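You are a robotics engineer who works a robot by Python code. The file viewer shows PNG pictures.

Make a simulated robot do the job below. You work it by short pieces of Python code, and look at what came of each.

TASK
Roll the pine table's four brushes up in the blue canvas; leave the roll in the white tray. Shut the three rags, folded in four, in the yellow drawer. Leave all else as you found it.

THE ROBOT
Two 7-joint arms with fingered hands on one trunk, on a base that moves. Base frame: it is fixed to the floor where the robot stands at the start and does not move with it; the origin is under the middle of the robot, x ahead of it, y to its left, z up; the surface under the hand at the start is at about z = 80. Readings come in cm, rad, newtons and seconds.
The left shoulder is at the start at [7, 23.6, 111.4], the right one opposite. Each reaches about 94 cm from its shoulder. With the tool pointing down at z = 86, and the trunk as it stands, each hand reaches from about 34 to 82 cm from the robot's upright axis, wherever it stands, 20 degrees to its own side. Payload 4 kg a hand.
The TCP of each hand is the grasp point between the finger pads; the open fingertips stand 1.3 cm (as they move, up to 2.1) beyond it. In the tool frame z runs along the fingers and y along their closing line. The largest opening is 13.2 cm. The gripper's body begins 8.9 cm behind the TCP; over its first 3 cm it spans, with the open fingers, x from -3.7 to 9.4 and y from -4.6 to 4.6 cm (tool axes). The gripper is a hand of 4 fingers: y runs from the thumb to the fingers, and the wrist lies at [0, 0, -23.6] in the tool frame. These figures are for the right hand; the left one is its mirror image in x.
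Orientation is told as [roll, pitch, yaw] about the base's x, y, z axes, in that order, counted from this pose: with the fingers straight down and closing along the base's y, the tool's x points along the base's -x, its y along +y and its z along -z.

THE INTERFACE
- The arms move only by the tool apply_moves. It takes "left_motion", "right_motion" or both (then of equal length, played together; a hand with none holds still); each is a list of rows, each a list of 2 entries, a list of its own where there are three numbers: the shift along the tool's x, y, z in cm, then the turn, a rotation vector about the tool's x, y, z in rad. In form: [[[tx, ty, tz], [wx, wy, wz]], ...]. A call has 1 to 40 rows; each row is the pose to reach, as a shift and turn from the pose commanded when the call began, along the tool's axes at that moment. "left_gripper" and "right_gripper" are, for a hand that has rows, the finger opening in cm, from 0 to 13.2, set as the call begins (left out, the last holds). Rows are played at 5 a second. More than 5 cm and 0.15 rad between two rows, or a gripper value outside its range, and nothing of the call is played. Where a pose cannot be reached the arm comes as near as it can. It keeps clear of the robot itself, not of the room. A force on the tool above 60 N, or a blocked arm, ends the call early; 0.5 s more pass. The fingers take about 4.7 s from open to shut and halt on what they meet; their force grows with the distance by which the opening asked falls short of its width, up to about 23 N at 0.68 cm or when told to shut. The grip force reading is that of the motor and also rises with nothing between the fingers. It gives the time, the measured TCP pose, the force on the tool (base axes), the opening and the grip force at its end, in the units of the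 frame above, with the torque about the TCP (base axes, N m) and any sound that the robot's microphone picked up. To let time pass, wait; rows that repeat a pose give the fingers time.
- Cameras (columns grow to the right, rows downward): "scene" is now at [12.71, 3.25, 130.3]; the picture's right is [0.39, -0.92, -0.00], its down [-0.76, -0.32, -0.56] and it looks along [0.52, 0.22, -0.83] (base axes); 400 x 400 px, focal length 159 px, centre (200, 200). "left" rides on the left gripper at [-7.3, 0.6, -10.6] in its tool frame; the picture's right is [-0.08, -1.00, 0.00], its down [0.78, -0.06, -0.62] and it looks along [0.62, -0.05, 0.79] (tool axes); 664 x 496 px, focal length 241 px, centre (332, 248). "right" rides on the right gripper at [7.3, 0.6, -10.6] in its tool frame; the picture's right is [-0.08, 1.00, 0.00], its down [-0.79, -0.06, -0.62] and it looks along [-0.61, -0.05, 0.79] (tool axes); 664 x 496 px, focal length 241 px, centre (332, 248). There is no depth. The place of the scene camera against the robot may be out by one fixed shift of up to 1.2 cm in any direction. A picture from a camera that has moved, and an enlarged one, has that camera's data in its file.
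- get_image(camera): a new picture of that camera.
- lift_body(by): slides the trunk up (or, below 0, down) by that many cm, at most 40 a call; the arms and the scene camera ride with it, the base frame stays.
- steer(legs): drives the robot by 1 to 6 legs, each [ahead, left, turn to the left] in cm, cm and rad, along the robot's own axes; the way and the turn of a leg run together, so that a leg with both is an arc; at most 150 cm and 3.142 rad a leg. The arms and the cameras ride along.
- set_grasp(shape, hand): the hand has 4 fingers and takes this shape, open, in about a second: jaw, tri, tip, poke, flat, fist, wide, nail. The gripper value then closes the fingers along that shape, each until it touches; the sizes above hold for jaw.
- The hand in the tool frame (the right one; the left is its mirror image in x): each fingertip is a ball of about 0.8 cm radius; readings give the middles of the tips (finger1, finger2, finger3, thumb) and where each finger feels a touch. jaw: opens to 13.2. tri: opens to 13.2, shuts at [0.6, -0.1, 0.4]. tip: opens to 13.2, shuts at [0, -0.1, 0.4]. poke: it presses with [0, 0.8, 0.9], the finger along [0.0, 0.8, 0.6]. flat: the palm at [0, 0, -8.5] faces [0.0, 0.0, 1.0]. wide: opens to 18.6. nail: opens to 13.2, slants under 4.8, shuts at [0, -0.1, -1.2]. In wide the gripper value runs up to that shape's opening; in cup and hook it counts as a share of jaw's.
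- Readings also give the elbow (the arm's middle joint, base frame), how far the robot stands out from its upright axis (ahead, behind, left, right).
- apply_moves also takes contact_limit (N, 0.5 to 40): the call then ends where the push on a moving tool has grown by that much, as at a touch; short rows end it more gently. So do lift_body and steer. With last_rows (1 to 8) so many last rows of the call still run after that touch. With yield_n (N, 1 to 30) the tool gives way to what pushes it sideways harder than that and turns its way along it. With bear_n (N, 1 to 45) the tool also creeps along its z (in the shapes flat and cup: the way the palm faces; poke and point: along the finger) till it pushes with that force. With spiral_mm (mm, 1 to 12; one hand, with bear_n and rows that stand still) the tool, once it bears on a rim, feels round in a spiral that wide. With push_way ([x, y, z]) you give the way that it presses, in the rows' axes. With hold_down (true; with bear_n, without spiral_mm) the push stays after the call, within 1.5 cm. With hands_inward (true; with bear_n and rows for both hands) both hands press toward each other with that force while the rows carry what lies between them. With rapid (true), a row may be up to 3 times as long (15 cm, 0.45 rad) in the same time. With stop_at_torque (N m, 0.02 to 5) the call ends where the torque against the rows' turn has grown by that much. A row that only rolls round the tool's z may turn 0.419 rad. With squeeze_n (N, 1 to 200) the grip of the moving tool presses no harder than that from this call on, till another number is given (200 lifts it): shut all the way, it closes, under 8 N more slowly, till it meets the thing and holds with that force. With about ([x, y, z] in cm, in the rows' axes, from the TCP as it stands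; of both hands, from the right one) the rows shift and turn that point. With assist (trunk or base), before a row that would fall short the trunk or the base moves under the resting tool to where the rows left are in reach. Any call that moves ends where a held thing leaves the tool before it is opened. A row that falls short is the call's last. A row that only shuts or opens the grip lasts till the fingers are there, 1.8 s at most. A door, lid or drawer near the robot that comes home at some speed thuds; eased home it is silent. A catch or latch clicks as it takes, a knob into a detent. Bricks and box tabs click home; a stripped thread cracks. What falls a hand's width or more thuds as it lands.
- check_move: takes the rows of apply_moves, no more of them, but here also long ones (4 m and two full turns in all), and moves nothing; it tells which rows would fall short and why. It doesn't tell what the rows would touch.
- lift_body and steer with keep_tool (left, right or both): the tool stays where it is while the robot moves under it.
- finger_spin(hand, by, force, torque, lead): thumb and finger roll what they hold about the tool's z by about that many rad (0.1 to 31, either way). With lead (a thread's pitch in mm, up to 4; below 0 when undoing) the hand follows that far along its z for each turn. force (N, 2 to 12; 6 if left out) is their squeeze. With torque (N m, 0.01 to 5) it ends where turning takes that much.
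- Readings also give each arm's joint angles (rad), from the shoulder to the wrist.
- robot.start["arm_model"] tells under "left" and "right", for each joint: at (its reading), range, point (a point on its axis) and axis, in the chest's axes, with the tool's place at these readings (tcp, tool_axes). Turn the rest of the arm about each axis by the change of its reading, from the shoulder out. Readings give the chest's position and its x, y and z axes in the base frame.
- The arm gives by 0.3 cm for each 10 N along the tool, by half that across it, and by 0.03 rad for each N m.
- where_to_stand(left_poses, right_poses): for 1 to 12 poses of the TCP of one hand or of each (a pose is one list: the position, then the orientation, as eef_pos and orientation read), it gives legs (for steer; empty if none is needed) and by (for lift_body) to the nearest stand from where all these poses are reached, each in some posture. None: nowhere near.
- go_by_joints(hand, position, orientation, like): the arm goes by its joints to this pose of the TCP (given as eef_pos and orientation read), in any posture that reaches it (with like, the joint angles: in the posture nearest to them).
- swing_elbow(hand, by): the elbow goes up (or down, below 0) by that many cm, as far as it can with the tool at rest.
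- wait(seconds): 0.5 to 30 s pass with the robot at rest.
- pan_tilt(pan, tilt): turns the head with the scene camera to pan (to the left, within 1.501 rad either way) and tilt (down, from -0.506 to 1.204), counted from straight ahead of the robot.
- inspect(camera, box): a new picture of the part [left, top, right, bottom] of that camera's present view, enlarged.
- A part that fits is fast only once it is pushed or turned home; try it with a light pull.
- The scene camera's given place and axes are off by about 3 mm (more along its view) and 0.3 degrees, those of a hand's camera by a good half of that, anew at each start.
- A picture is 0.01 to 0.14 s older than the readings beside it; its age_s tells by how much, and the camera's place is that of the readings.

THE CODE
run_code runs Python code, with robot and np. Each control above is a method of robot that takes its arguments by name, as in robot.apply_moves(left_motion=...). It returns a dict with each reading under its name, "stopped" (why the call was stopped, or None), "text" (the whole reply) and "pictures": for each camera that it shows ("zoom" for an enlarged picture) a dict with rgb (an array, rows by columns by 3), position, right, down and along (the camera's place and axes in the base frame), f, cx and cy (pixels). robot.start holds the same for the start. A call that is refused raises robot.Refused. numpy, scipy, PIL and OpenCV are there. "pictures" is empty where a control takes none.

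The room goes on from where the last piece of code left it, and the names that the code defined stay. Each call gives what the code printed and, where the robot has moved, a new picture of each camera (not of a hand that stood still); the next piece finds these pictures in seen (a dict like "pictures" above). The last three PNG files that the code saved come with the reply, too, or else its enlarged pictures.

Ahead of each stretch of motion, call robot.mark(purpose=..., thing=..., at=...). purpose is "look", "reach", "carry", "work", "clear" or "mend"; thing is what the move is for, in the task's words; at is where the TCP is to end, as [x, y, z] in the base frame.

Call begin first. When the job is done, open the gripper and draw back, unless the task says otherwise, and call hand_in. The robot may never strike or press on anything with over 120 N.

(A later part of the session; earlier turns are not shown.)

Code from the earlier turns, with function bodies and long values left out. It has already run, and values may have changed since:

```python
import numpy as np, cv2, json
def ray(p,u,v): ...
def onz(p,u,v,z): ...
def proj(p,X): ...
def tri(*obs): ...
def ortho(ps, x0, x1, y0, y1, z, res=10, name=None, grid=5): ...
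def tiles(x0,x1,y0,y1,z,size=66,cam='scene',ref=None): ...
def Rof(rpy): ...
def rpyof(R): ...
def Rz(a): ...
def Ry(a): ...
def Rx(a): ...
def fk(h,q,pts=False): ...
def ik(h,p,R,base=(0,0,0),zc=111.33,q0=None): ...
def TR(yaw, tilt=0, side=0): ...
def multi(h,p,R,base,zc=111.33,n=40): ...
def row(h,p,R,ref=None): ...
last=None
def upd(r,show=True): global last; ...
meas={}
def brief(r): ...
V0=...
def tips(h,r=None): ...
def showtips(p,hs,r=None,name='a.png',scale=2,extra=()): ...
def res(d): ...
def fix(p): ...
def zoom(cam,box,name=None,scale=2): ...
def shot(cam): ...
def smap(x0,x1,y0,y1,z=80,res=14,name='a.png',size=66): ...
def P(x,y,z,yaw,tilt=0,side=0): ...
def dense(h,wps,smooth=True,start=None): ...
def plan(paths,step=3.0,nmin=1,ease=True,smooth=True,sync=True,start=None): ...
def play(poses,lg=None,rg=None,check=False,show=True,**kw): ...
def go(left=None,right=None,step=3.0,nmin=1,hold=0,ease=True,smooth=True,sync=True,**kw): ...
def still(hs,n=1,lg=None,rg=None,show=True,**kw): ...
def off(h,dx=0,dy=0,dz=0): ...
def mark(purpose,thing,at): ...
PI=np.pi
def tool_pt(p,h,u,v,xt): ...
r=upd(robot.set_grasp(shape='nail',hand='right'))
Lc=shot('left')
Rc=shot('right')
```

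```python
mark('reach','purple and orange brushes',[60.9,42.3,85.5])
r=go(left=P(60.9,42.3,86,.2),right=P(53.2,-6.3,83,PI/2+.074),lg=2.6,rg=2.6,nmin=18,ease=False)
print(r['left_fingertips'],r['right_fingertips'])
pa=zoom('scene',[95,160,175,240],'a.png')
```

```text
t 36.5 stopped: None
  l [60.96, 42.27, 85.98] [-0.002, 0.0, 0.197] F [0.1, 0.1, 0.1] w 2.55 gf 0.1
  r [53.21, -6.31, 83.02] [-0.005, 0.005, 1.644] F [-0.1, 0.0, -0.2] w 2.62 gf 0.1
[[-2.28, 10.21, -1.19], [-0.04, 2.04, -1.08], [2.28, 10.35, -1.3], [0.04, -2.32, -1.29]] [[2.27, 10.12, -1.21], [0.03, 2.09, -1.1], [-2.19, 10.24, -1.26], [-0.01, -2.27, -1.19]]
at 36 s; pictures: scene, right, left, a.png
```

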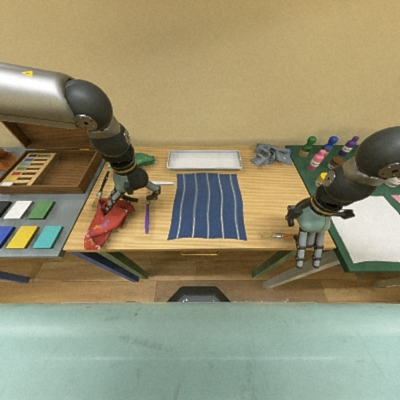

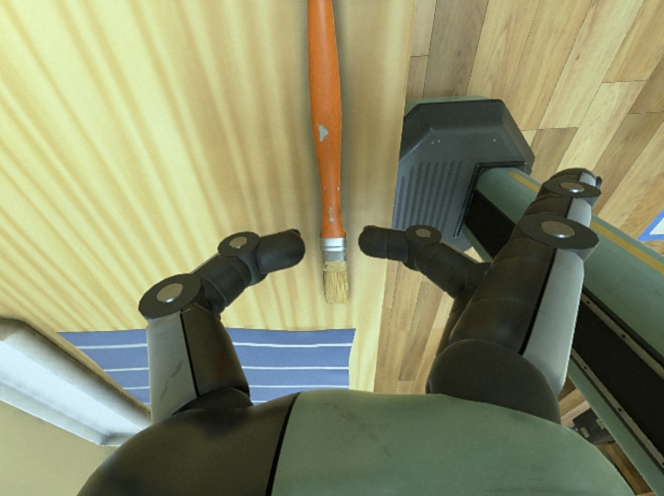

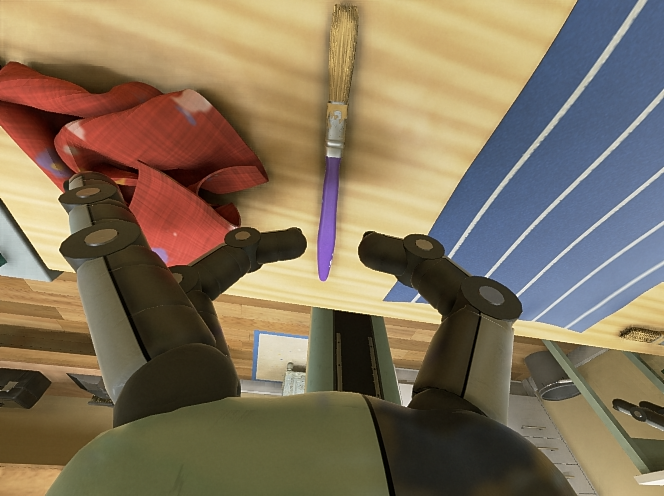

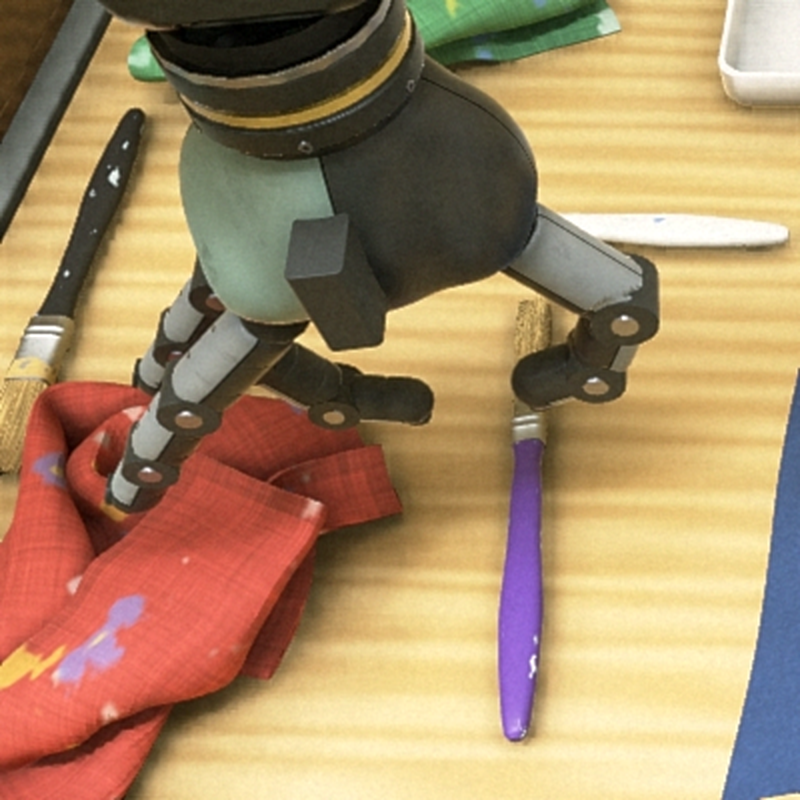

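```python
Lc=shot('left')
print([tool_pt(Lc,'left',*uv,-0.9) for uv in[(490,296),(423,243),(243,235)]])
mark('reach','purple and orange brushes',[61.2,42.4,80])
y0=.2
r=go(left=[P(61,42.3,87.5,y0+.7),P(61.1,42.3,87,y0+1.9),P(61.2,42.3,84,y0+PI-.15),P(61.2,42.3,80.3,y0+PI)],
     right=[P(53.2,-6.3,82.5,PI/2+.074),P(53.25,-6.3,81.5,PI/2+.074),P(53.25,-6.3,80.6,PI/2+.074),P(53.25,-6.3,80.1,PI/2+.074)])
r=still(['left','right'],7,bear_n=3)
```

```text
[array([-0.9 , -5.71, -4.83]), array([-0.9 , -4.16, -1.79]), array([-0.9 ,  3.9 , -2.04])]
t 43.3 stopped: None
  l [61.1, 42.28, 80.25] [-0.003, -0.002, -2.943] F [-0.3, 0.0, 0.0] w 2.55 gf 0.0
  r [53.17, -6.3, 80.13] [0.005, -0.005, 1.644] F [0.0, -0.1, 0.0] w 2.62 gf 0.0
t 45.1 stopped: None
  l [61.18, 42.35, 79.57] [-0.003, 0.0, -2.943] F [0.0, 0.1, 0.1] w 2.55 gf 0.1
  r [53.19, -6.29, 79.54] [0.005, -0.004, 1.644] F [0.0, 0.6, 2.0] w 2.65 gf 0.1
   | right_touch: [-, [0.17, 1.7, -0.25], -, [0.0, -2.31, -0.35]]
at 45 s; pictures: scene, right, left
```

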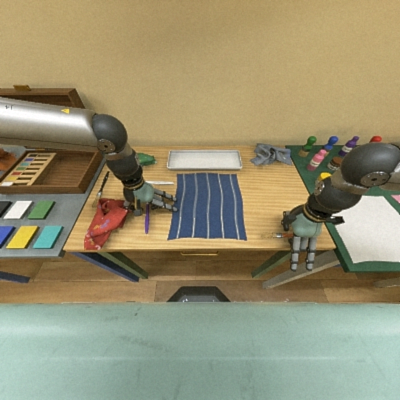

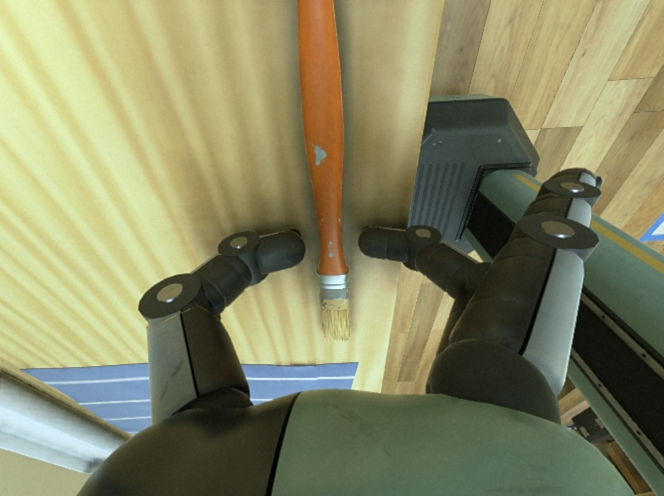

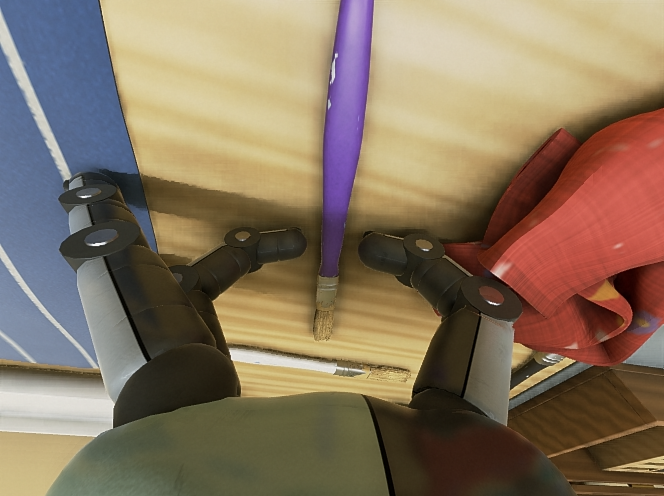

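```python
r=still(['left','right'],2,bear_n=3)
r=still(['left','right'],8,lg=0,rg=0,squeeze_n=5,bear_n=3)
mark('carry','purple and orange brushes',[61.2,42.3,83])
r=go(left=off('left',dz=3.2),right=off('right',dz=3.2),step=.8,ease=False)
```

```text
t 45.9 stopped: None
  l [61.15, 42.31, 79.48] [-0.002, 0.0, -2.937] F [-0.2, -0.4, 3.9] w 2.62 gf 0.0
  r [53.24, -6.27, 79.5] [0.005, -0.005, 1.644] F [0.1, 1.1, 4.8] w 2.69 gf 0.0
   | left_touch: [-, [-0.08, 1.67, -0.31], -, [0.08, -2.29, -0.26]]
   | right_touch: [-, [0.07, 1.66, -0.33], -, [-0.02, -2.27, -0.22]]
t 49.7 stopped: None
  l [61.18, 42.24, 80.0] [0.012, 0.0, -2.934] F [0.2, -1.0, 4.7] w 0.34 gf 5.3
  r [53.19, -6.32, 79.47] [0.005, -0.005, 1.644] F [0.3, 0.2, 2.8] w 0.65 gf 5.1
   | left_touch: [-, [-0.04, 0.13, -0.77], -, [-0.1, -0.7, -0.75]]
   | right_touch: [-, [-0.04, 0.29, -0.76], -, [0.0, -0.85, -0.96]]
t 51.2 stopped: None
  l [61.15, 42.28, 83.09] [-0.004, 0.0, -2.934] F [0.0, -0.2, -0.3] w 0.34 gf 5.0
  r [53.2, -6.31, 82.55] [0.005, -0.005, 1.642] F [0.1, -0.1, -0.4] w 0.37 gf 5.3
   | left_touch: [-, [-0.09, 0.25, -0.72], -, [-0.1, -0.67, -0.79]]
   | right_touch: [-, [-0.24, 0.34, -0.5], -, [-0.09, -0.71, -0.76]]
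at 51 s; pictures: scene, right, left
```

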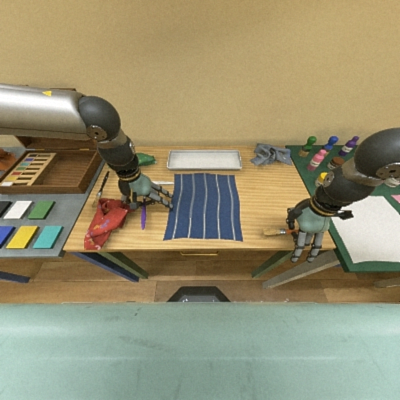

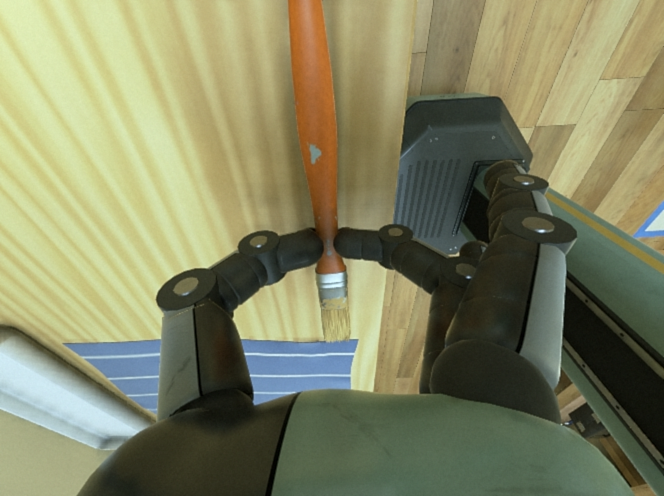

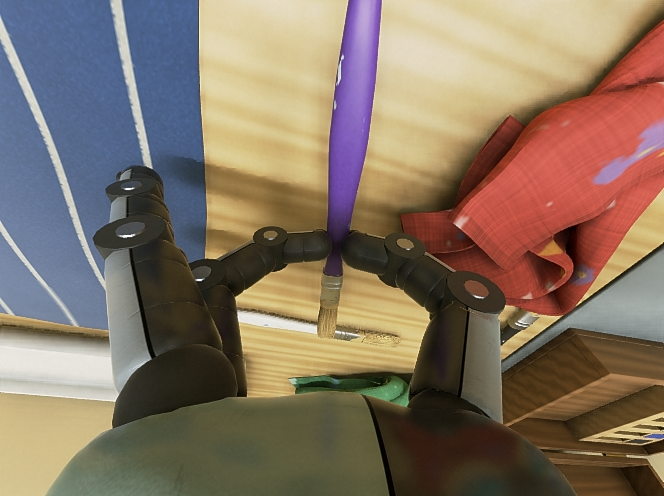

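```python
print(last['left_fingertips'],last['right_fingertips'])
T=smap(44,86,-20,56,80,res=16,name='a.png')
pa=zoom('scene',[115,180,175,240],'b.png');pb=zoom('scene',[255,195,330,270],'c.png')
```

```text
[[-2.39, 8.83, -0.16], [0.0, 0.86, -1.16], [2.26, 9.15, -0.33], [-0.05, -1.44, -1.26]] [[2.33, 8.17, 0.16], [-0.03, 0.85, -1.09], [-2.26, 8.17, 0.21], [0.02, -1.43, -1.27]]
at 51 s; pictures: a.png, b.png, c.png
```

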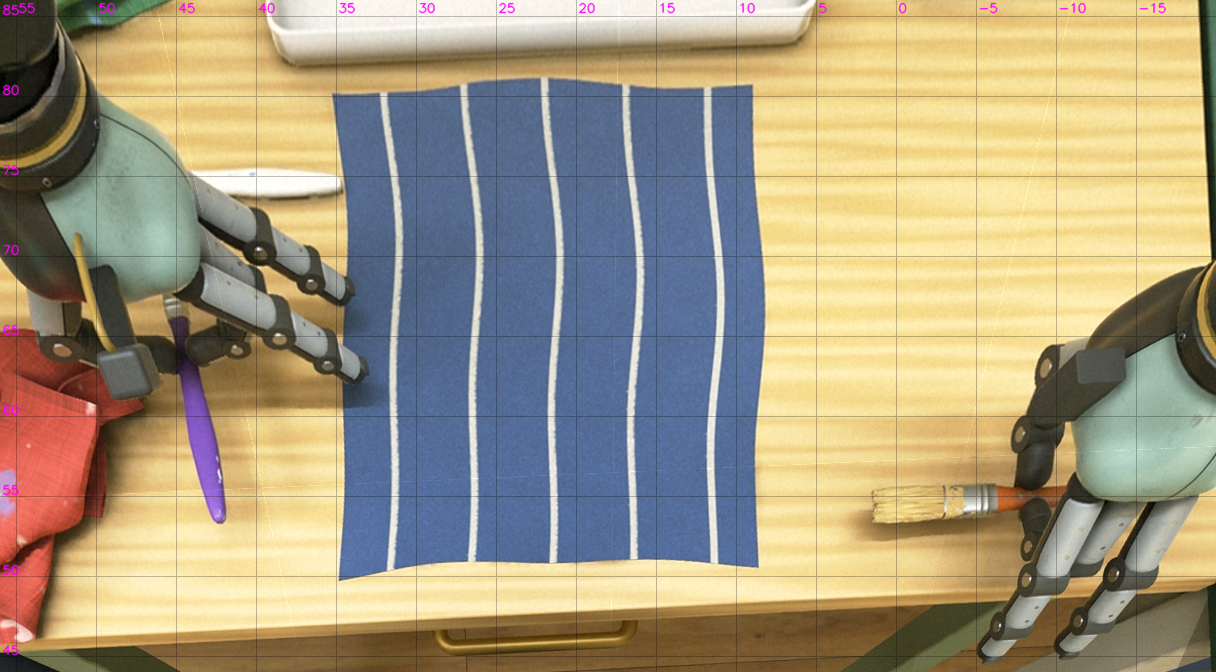

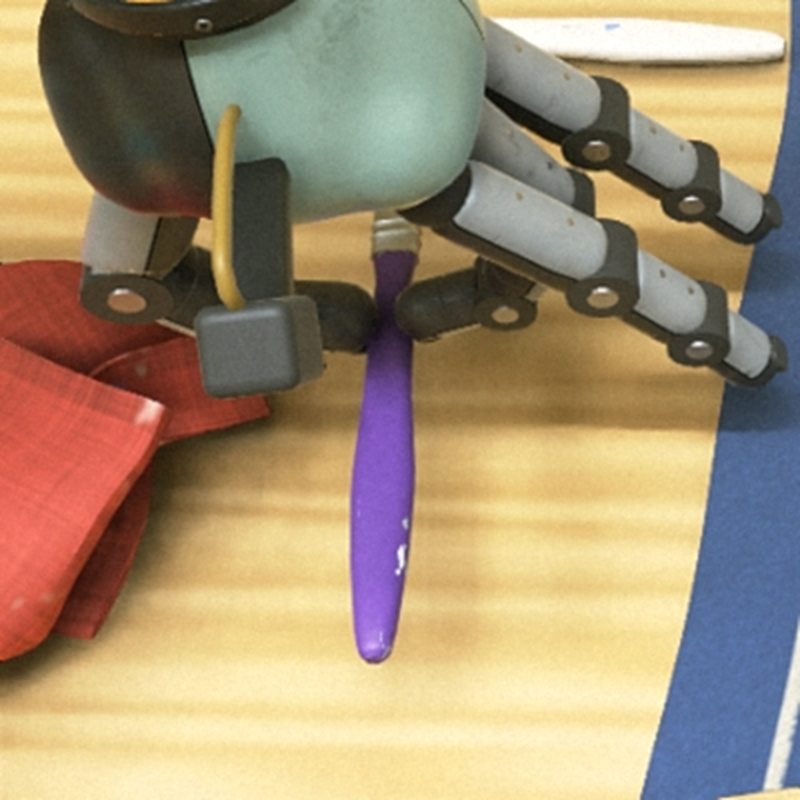

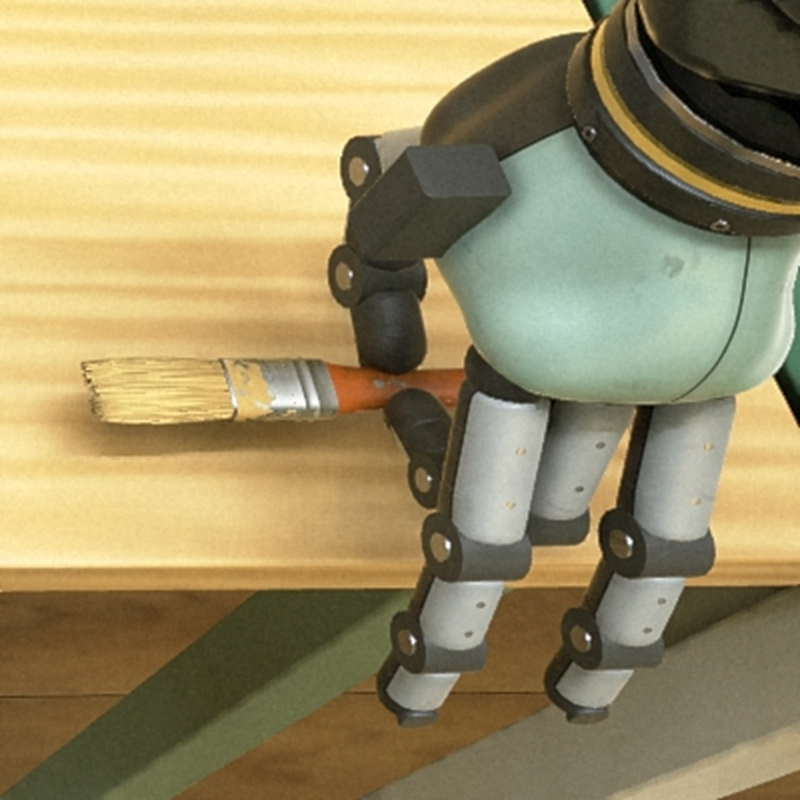

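```python
for h,uv in(('right',[(306,2),(337,340)]),('left',[(364,2),(327,338)])):
    p=shot(h);a,b=[onz(p,*u,meas[h][0][2]+.6) for u in uv];print(h,a,b,np.arctan2(*(b-a)[[1,0]]),rpyof(meas[h][1])[2])
mark('carry','orange brush',[60.4,22,80.6])
r=go(right=[P(56,4,84,PI/2+.04,.05),P(60.2,20,83,PI/2+.0,.14),P(60.4,22,80.6,PI/2+.0,.15)],step=2.6)
```

```text
right [ 53.9  -15.03  83.15] [52.87  3.11 83.15] 1.6271073713931188 1.6420000000000001
left [52.49 40.68 83.69] [69.85 44.36 83.69] 0.20899796079074132 -2.9339999999999997
t 55.0 stopped: None
  l [61.14, 42.38, 83.03] [-0.002, 0.0, -2.934] F [0.1, -0.1, -0.3] w 0.34 gf 5.7
  r [60.28, 22.01, 80.59] [0.145, 0.0, 1.574] F [0.5, -0.3, 0.3] w 0.34 gf 5.1
   | left_touch: [-, [-0.03, 0.12, -0.69], -, [-0.09, -0.77, -0.79]]
   | right_touch: [-, [-0.38, 0.26, -0.5], -, [-0.2, -0.66, -0.64]]
at 55 s; pictures: scene, right
```

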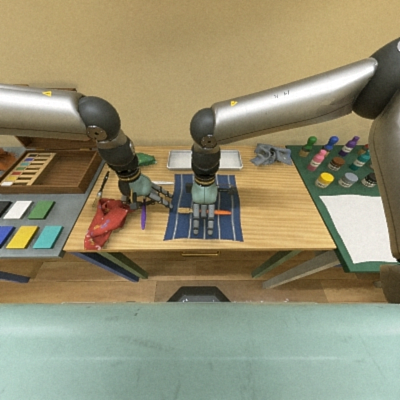

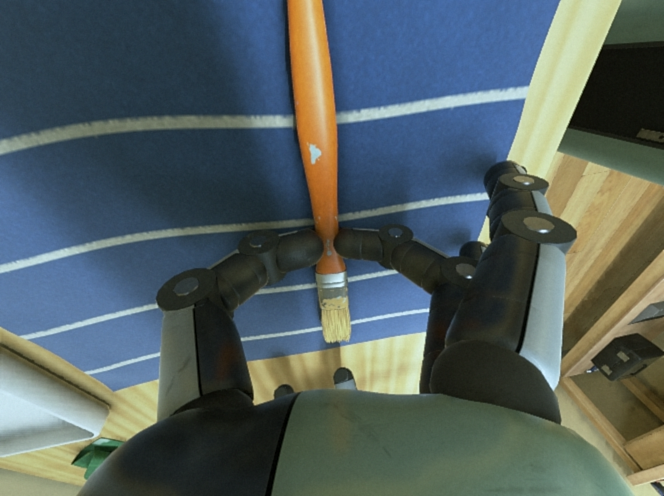

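```python
r=go(right=P(60.4,22,80.25,PI/2+.035,.15),nmin=2,ease=False,show=False)
mark('clear','orange brush',[56,3,87])
r=still(['right'],3,rg=2.4)
r=go(right=P(60.4,21.5,83.5,PI/2+.035,.15),step=1.7,ease=False,show=False)
mark('carry','purple brush',[59,21.2,81])
r=go(right=[P(59,12,86,PI/2,.08),P(57,4,87,PI/2,0),P(56.5,3,87,PI/2,0)],
     left=[P(60.5,37,85.5,PI-.3,0),P(59.2,25,84.5,PI/2+.2,.12),P(58.9,21.2,82,PI/2+.02,.15)],step=2.8)
T=smap(46,72,2,42,80.6,res=25,name='a.png')
```

```text
t 57.8 stopped: None
  l [61.14, 42.37, 83.03] [-0.002, 0.0, -2.936] F [0.1, -0.2, -0.3] w 0.34 gf 5.1
  r [60.41, 22.0, 80.27] [0.153, -0.009, 1.602] F [0.4, -0.3, 0.4] w 2.35 gf 0.1
   | left_touch: [-, [-0.09, 0.18, -0.76], -, [-0.08, -0.69, -0.82]]
t 63.8 stopped: None
  l [58.84, 21.08, 81.98] [0.152, -0.004, 1.59] F [-0.1, 0.0, -0.2] w 0.34 gf 4.9
  r [56.59, 2.96, 86.91] [-0.002, 0.0, 1.575] F [0.0, -0.3, -0.4] w 2.35 gf 0.0
   | left_touch: [-, [-0.12, 0.2, -0.7], -, [-0.14, -0.68, -0.86]]
at 64 s; pictures: scene, right, left, a.png
```

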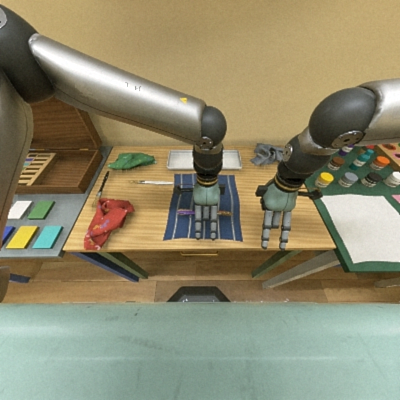

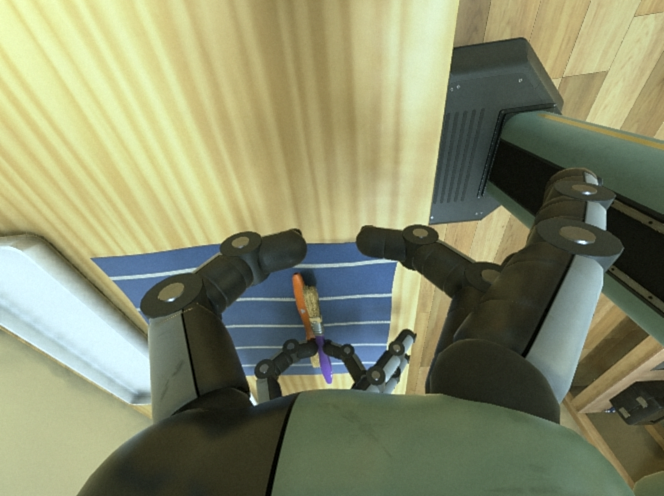

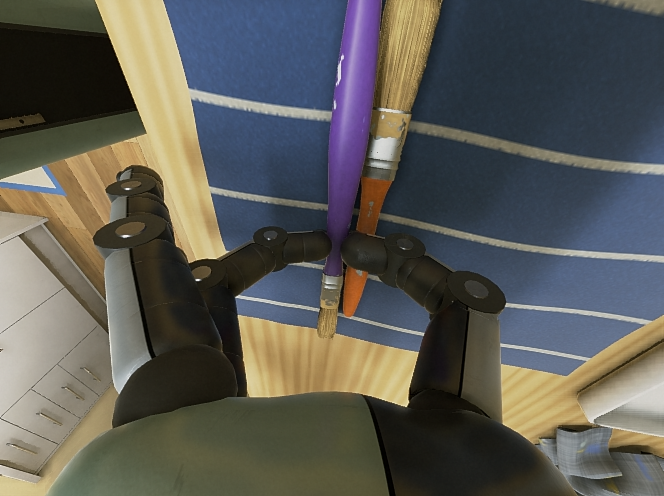

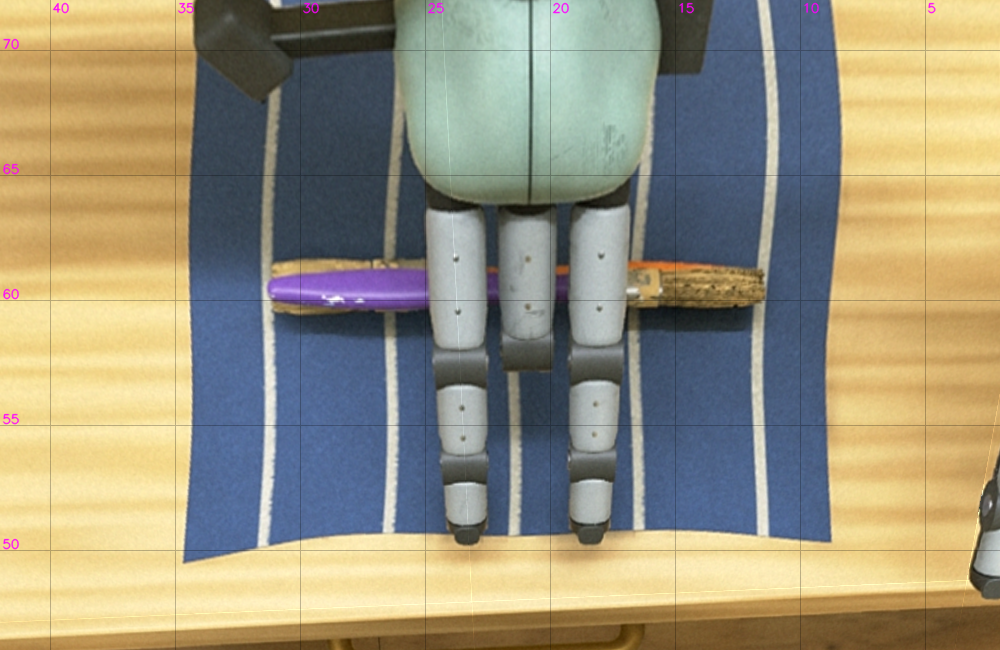

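```python
r=go(left=P(58.5,21.3,81.0,PI/2+.02,.15),nmin=3,ease=False,contact_limit=2.5)
mark('clear','purple brush',[59,23,84])
r=still(['left'],3,lg=2.6,show=False)
mark('reach','white brush',[74.0,44.5,80])
r=go(left=[P(58.8,21.5,83.5,PI/2+.02,.15),P(66,33,86,PI/2,.06),P(73.7,44,84,PI/2,0),P(73.95,44.5,81.5,PI/2,0)],step=3)
T=smap(46,84,2,74,80.5,res=16,name='a.png')
ortho([shot('left')],68,82,33,56,80.4,res=25,name='b.png');
```

```text
t 64.9 stopped: None
  l [58.49, 21.3, 81.03] [0.154, -0.003, 1.59] F [0.2, -0.2, 0.0] w 0.34 gf 5.1
  r [56.59, 2.96, 86.9] [-0.002, 0.0, 1.575] F [0.3, -0.3, -0.4] w 2.35 gf 0.0
   | left_touch: [-, [-0.06, 0.22, -0.63], -, [-0.15, -0.75, -0.79]]
t 69.9 stopped: None
  l [74.0, 44.54, 81.51] [-0.005, 0.0, 1.567] F [0.0, -0.1, 0.3] w 2.55 gf 0.0
  r [56.56, 3.04, 86.86] [-0.002, 0.0, 1.575] F [0.1, 0.0, -0.2] w 2.35 gf 0.1
at 70 s; pictures: scene, left, a.png, b.png
```

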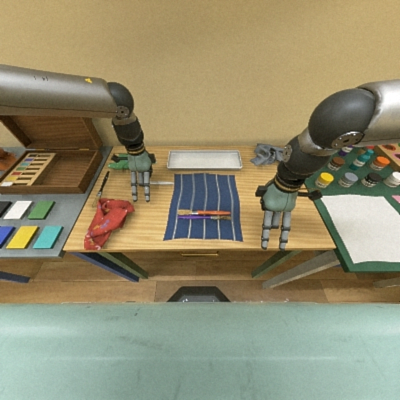

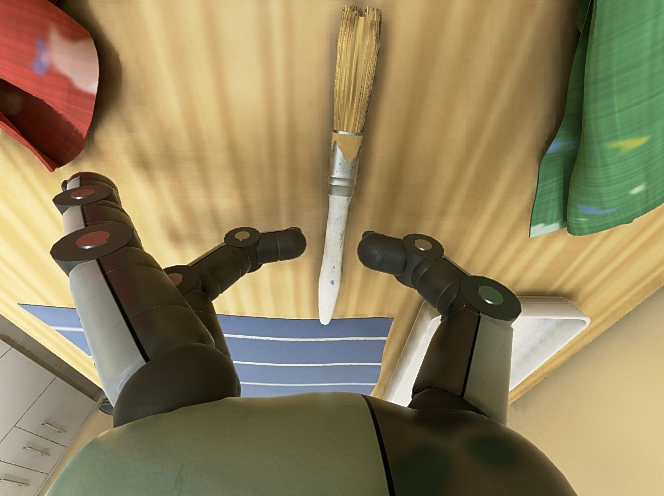

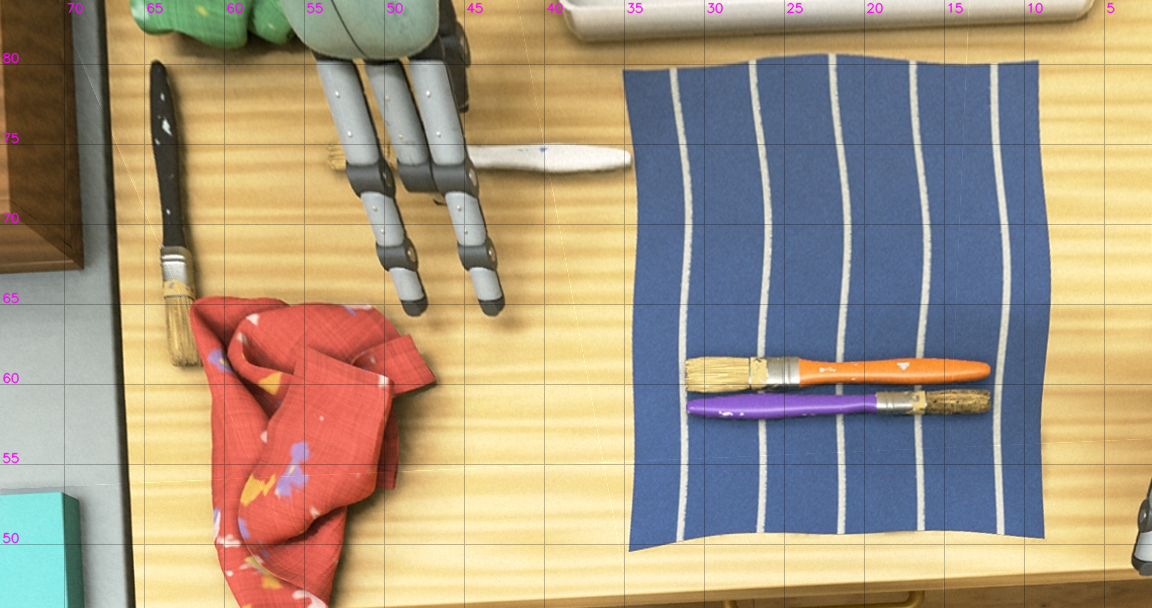

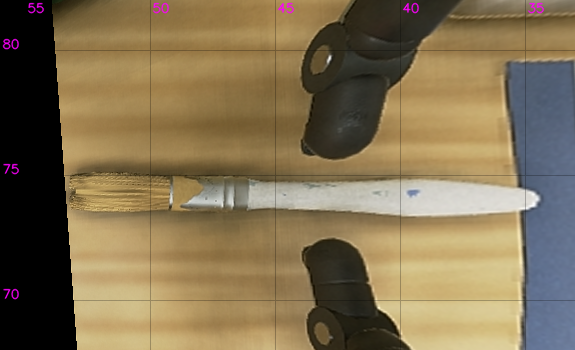

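```python
r=go(left=P(73.95,44.4,79.6,PI/2,0),step=.8,ease=False,show=False)
r=still(['left'],3,bear_n=3)
r=still(['left'],7,lg=0,squeeze_n=5,bear_n=3)
mark('carry','white brush',[59.4,22.1,81.5])
r=go(left=off('left',dz=2.4),step=.8,ease=False)
if not r['stopped']:
    r=go(left=[P(70,39,84.5,PI/2,.05),P(60.5,24,84,PI/2+.03,.14),P(59.3,22.1,82.2,PI/2+.04,.15)],step=2.6)
    T=smap(46,72,2,42,80.6,res=25,name='a.png')
    p=zoom('scene',[60,140,140,230],'b.png')
```

```text
t 71.9 stopped: None
  l [74.01, 44.39, 79.45] [0.0, 0.0, 1.573] F [0.1, 0.6, 3.2] w 2.62 gf 0.0
  r [56.56, 3.05, 86.86] [-0.002, 0.0, 1.575] F [-0.1, -0.2, -0.3] w 2.35 gf 0.1
   | left_touch: [-, [-0.11, 1.63, -0.24], -, [0.05, -2.19, -0.26]]
t 74.9 stopped: None
  l [73.81, 44.36, 79.67] [0.017, 0.0, 1.573] F [-1.5, 0.1, 3.8] w 0.34 gf 5.4
  r [56.56, 3.04, 86.85] [-0.002, 0.0, 1.575] F [-0.1, -0.1, -0.3] w 2.35 gf 0.1
   | left_touch: [[-2.35, 9.47, 0.04], [0.0, 0.23, -0.71], [2.31, 9.56, 0.08], [-0.01, -0.59, -0.88]]
t 76.0 stopped: None
  l [73.93, 44.4, 81.95] [0.002, 0.0, 1.572] F [-0.1, -0.2, -0.3] w 0.31 gf 5.2
  r [56.58, 3.05, 86.86] [-0.002, 0.0, 1.575] F [0.0, 0.0, -0.4] w 2.35 gf 0.0
   | left_touch: [-, [0.1, 0.16, -0.61], -, [-0.06, -0.69, -0.76]]
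t 79.1 stopped: None
  l [59.27, 22.03, 82.25] [0.145, -0.005, 1.606] F [0.0, -0.2, -0.3] w 0.31 gf 5.1
  r [56.57, 2.99, 86.84] [-0.002, 0.0, 1.575] F [0.0, -0.2, -0.2] w 2.35 gf 0.1
   | left_touch: [-, [-0.03, 0.18, -0.7], -, [-0.01, -0.63, -0.8]]
at 79 s; pictures: scene, left, a.png, b.png
```

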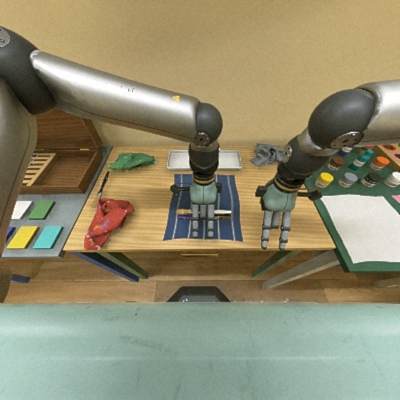

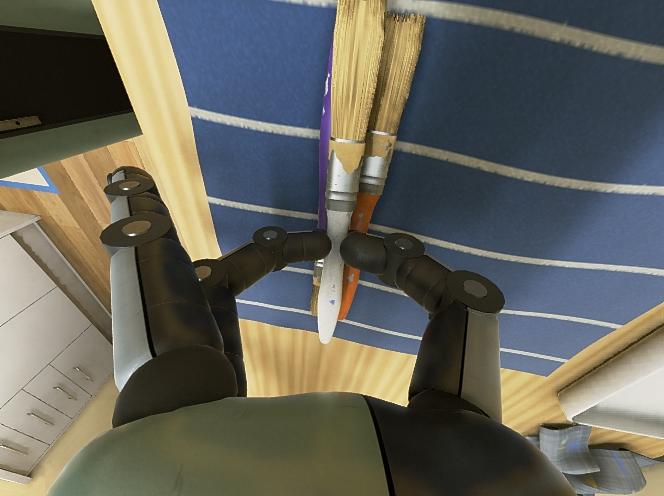

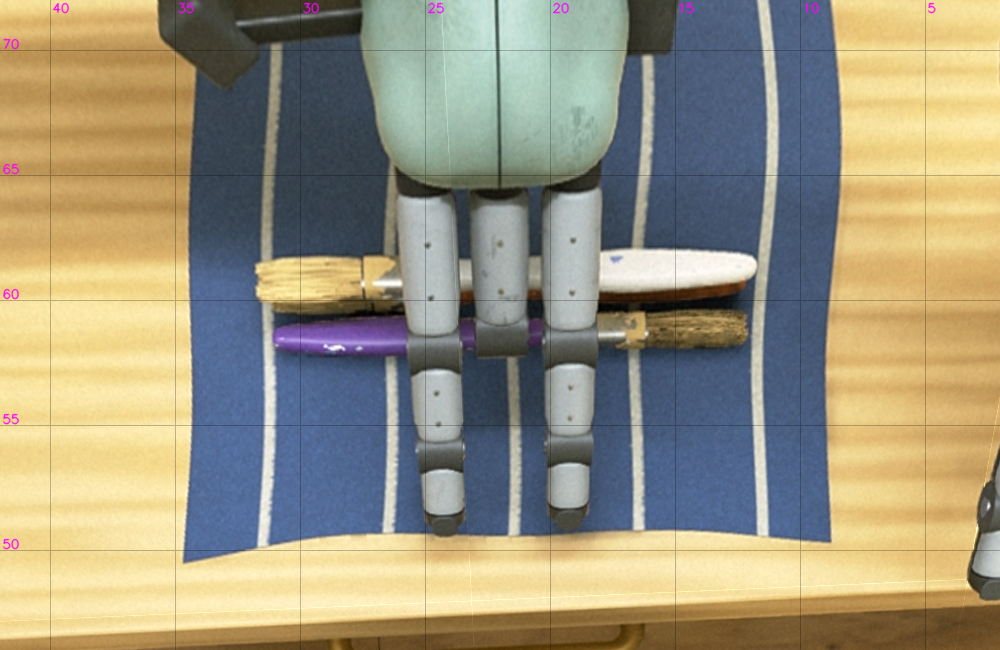

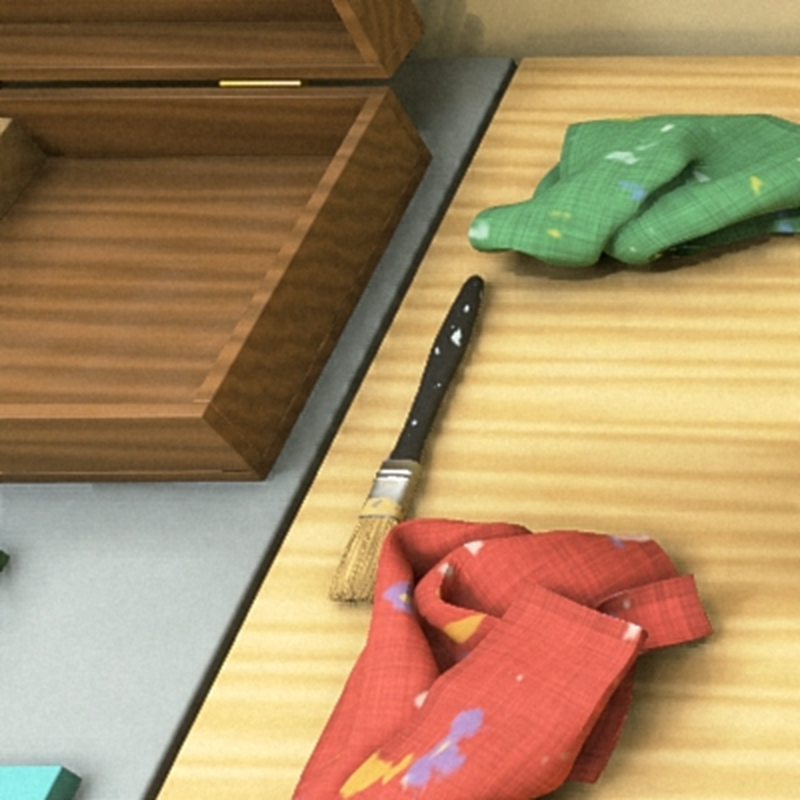

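```python
b0=onz(p,266/2,481/2,79.9);b1=onz(p,432/2,155/2,79.9);print(b0,b1)
for z in(83,84,85,86): print(z,onz(p,205/2,417/2,z),onz(p,388/2,86/2,z))
print(tri((p,266/2,481/2),(V0['black'],103,191)),tri((p,205/2,417/2),(V0['black'],81,138)))
print('black',onz(p,478/2,277/2,80.4),onz(p,352/2,600/2,80.4),onz(p,404/2,461/2,80.4))
print(last['left_fingertips'])
```

```text
[67.61 69.26 79.9 ] [89.69 70.55 79.9 ]
83 [68.68 70.6  83.  ] [91.4  72.04 83.  ]
84 [67.88 69.56 84.  ] [90.12 70.97 84.  ]
85 [67.08 68.53 85.  ] [88.84 69.91 85.  ]
86 [66.28 67.49 86.  ] [87.56 68.84 86.  ]
(array([65.42, 66.75, 82.73]), [np.float64(0.20821116572001638), np.float64(0.20821116572000048)]) (array([65.27, 66.51, 87.11]), [np.float64(0.20722551777229117), np.float64(0.20722551777227977)])
black [80.19 64.17 80.4 ] [61.26 62.3  80.4 ] [68.62 63.13 80.4 ]
[[-2.37, 9.19, -0.26], [-0.04, 0.85, -0.91], [2.25, 9.01, -0.22], [-0.08, -1.39, -1.13]]
at 79 s; pictures: none, as the robot has not moved
```

```python
r=go(left=P(59.3,22.05,81.1,PI/2+.03,.15),nmin=3,ease=False,contact_limit=2.5)
mark('clear','white brush',[59.5,22.5,84])
r=still(['left'],3,lg=2.6,show=False)
mark('reach','black brush',[70.5,61.9,84])
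r=go(left=[P(59.6,22.3,84,PI/2+.03,.15),P(66,38,88,PI/2+.7,.06),P(70.3,57,88,PI,0),P(70.5,61.8,84.5,PI+.098,0)],lg=3.6,step=3.2)
T=smap(46,72,2,42,80.6,res=25,name='a.png')
Lc=shot('left');ortho([Lc],58,84,50,74,80.4,res=25,name='b.png');print(r['left_fingertips'])
pz=zoom('scene',[70,150,140,220],'c.png')
```

```text
t 80.0 stopped: None
  l [59.37, 22.08, 81.11] [0.153, -0.005, 1.606] F [0.0, -0.2, -0.1] w 0.31 gf 5.0
  r [56.58, 2.98, 86.85] [-0.002, 0.0, 1.575] F [0.0, -0.1, -0.5] w 2.35 gf 0.0
   | left_touch: [-, [0.06, 0.18, -0.74], -, [-0.12, -0.71, -0.84]]
t 86.8 stopped: None
  l [70.51, 61.77, 84.39] [0.002, -0.002, -3.049] F [-0.2, 0.1, 0.1] w 3.33 gf 0.1
  r [56.57, 3.11, 86.9] [-0.002, 0.0, 1.575] F [-0.3, -0.1, -0.4] w 2.35 gf 0.0
[[-2.25, 10.17, -1.18], [0.0, 2.54, -1.04], [2.31, 10.17, -1.23], [-0.02, -2.77, -1.17]]
at 87 s; pictures: scene, left, a.png, b.png, c.png
```

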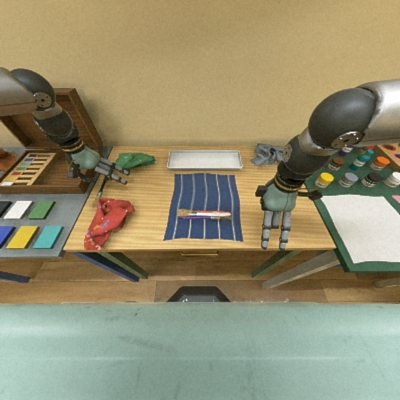

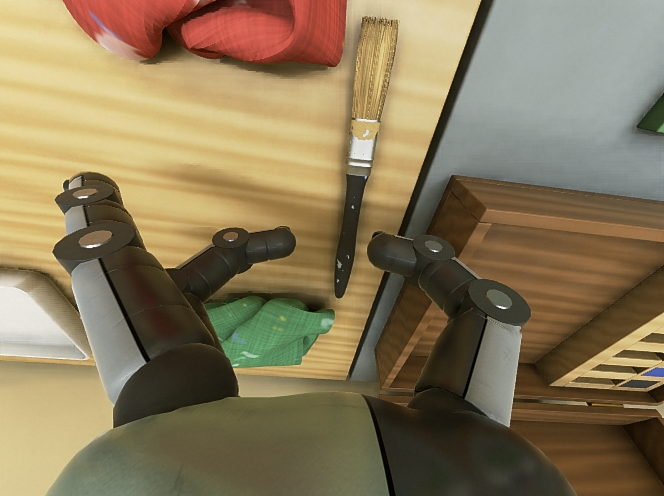

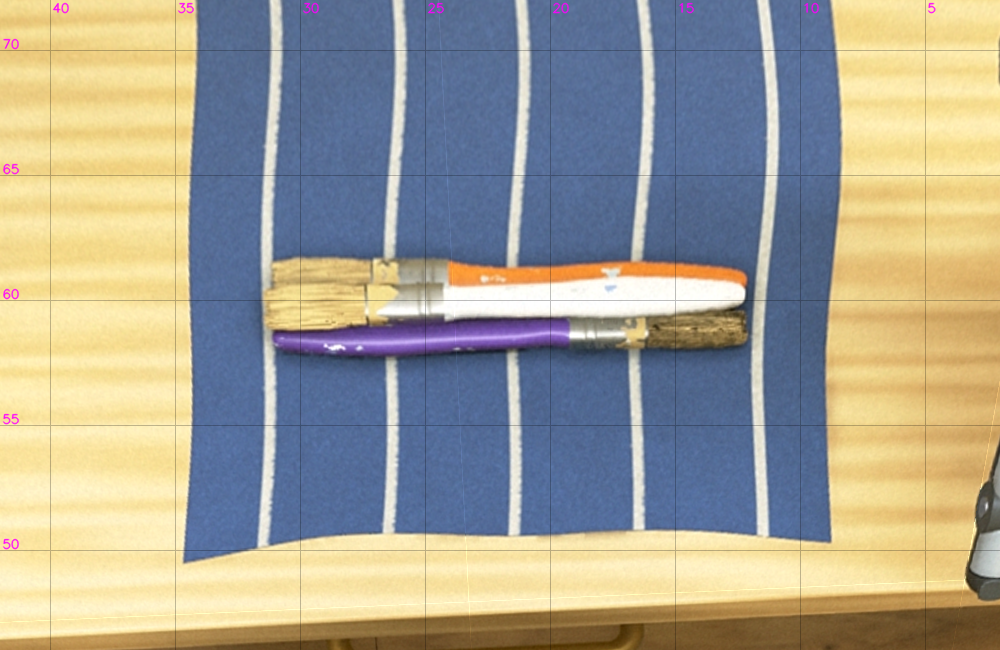

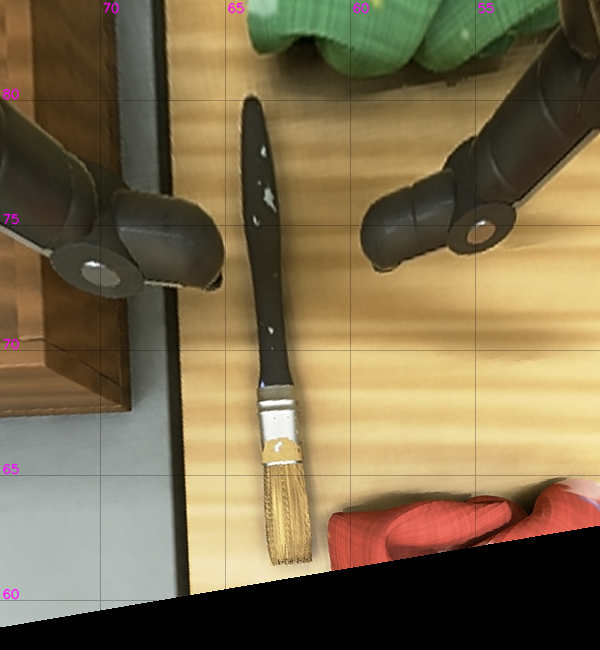

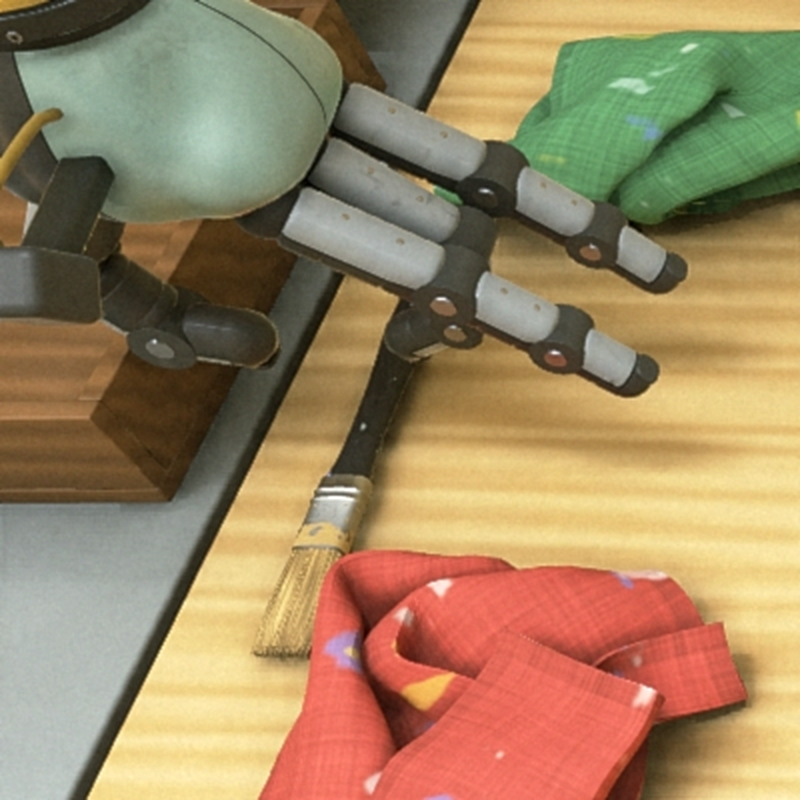

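```python
r=go(left=P(70.4,61.8,79.7,PI+.098,0),step=1,ease=False,contact_limit=3)
if not r['stopped']:
    r=still(['left'],4,bear_n=3)
```

```text
t 89.1 stopped: None
  l [70.41, 61.83, 79.75] [0.002, -0.003, -3.04] F [0.1, 0.0, 0.1] w 3.33 gf 0.0
  r [56.57, 3.11, 86.9] [-0.002, 0.0, 1.575] F [0.1, 0.1, -0.5] w 2.35 gf 0.1
t 90.2 stopped: None
  l [70.39, 61.73, 79.53] [0.004, -0.002, -3.042] F [-0.2, -0.2, 3.9] w 3.43 gf 0.0
  r [56.55, 3.08, 86.91] [-0.002, 0.0, 1.575] F [-0.2, 0.1, -0.5] w 2.35 gf 0.0
   | left_touch: [-, [0.07, 2.08, -0.27], -, [-0.06, -2.58, -0.31]]
at 90 s; pictures: scene, left
```

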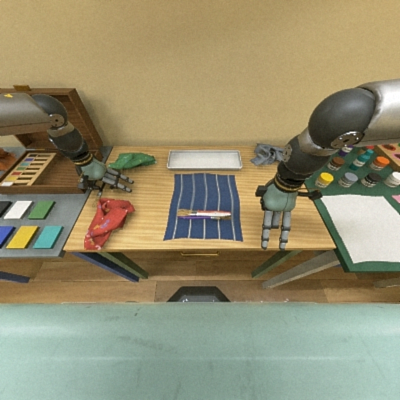

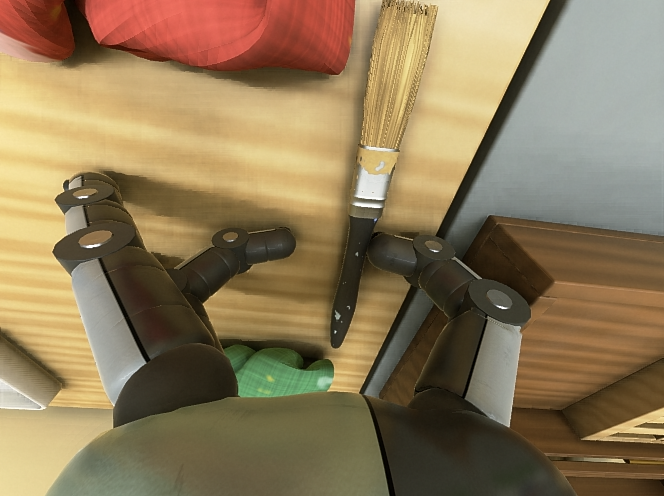

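```python
r=go(left=off('left',dy=.4),nmin=8,ease=False,lg=0,squeeze_n=5,bear_n=3)
mark('carry','black brush',[58.3,22,82])
r=go(left=off('left',dy=-.3,dz=2.4),step=.8,ease=False)
if not r['stopped']:
    r=go(left=[P(70.5,59.5,86,PI+.08,0),P(67,44,86.5,PI-.7,.05),P(59.5,25,85,PI/2+.08,.14),P(58.2,22.0,82.8,PI/2+.03,.15)],step=2.8)
    T=smap(46,72,2,42,80.6,res=25,name='a.png')
    p=shot('left');ortho([p],52,66,8,36,meas['left'][0][2]+.7,res=25,name='b.png')
```

```text
t 93.7 stopped: None
  l [70.4, 61.95, 79.81] [0.019, -0.003, -3.042] F [-0.2, -2.2, 4.7] w 0.48 gf 4.7
  r [56.55, 3.07, 86.9] [-0.002, 0.0, 1.575] F [-0.2, -0.1, -0.6] w 2.35 gf 0.2
   | left_touch: [[-2.33, 9.21, 0.14], [-0.09, 0.19, -0.75], [2.27, 9.42, 0.25], [-0.09, -0.66, -0.83]]
t 94.8 stopped: None
  l [70.35, 61.85, 82.03] [0.002, -0.002, -3.042] F [0.2, 0.0, -0.5] w 0.48 gf 5.3
  r [56.57, 3.11, 86.91] [-0.002, 0.0, 1.575] F [-0.3, -0.1, -0.4] w 2.35 gf 0.1
   | left_touch: [-, [-0.09, 0.17, -0.69], -, [-0.12, -0.73, -0.87]]
t 100.2 stopped: None
  l [58.34, 22.02, 82.58] [0.148, -0.007, 1.604] F [0.1, -0.3, -0.2] w 0.48 gf 5.3
  r [56.54, 3.0, 86.88] [-0.002, 0.0, 1.575] F [-0.2, 0.2, -0.5] w 2.35 gf 0.0
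   | left_touch: [-, [-0.11, 0.16, -0.7], -, [-0.08, -0.67, -0.95]]
at 100 s; pictures: scene, left, a.png, b.png
```

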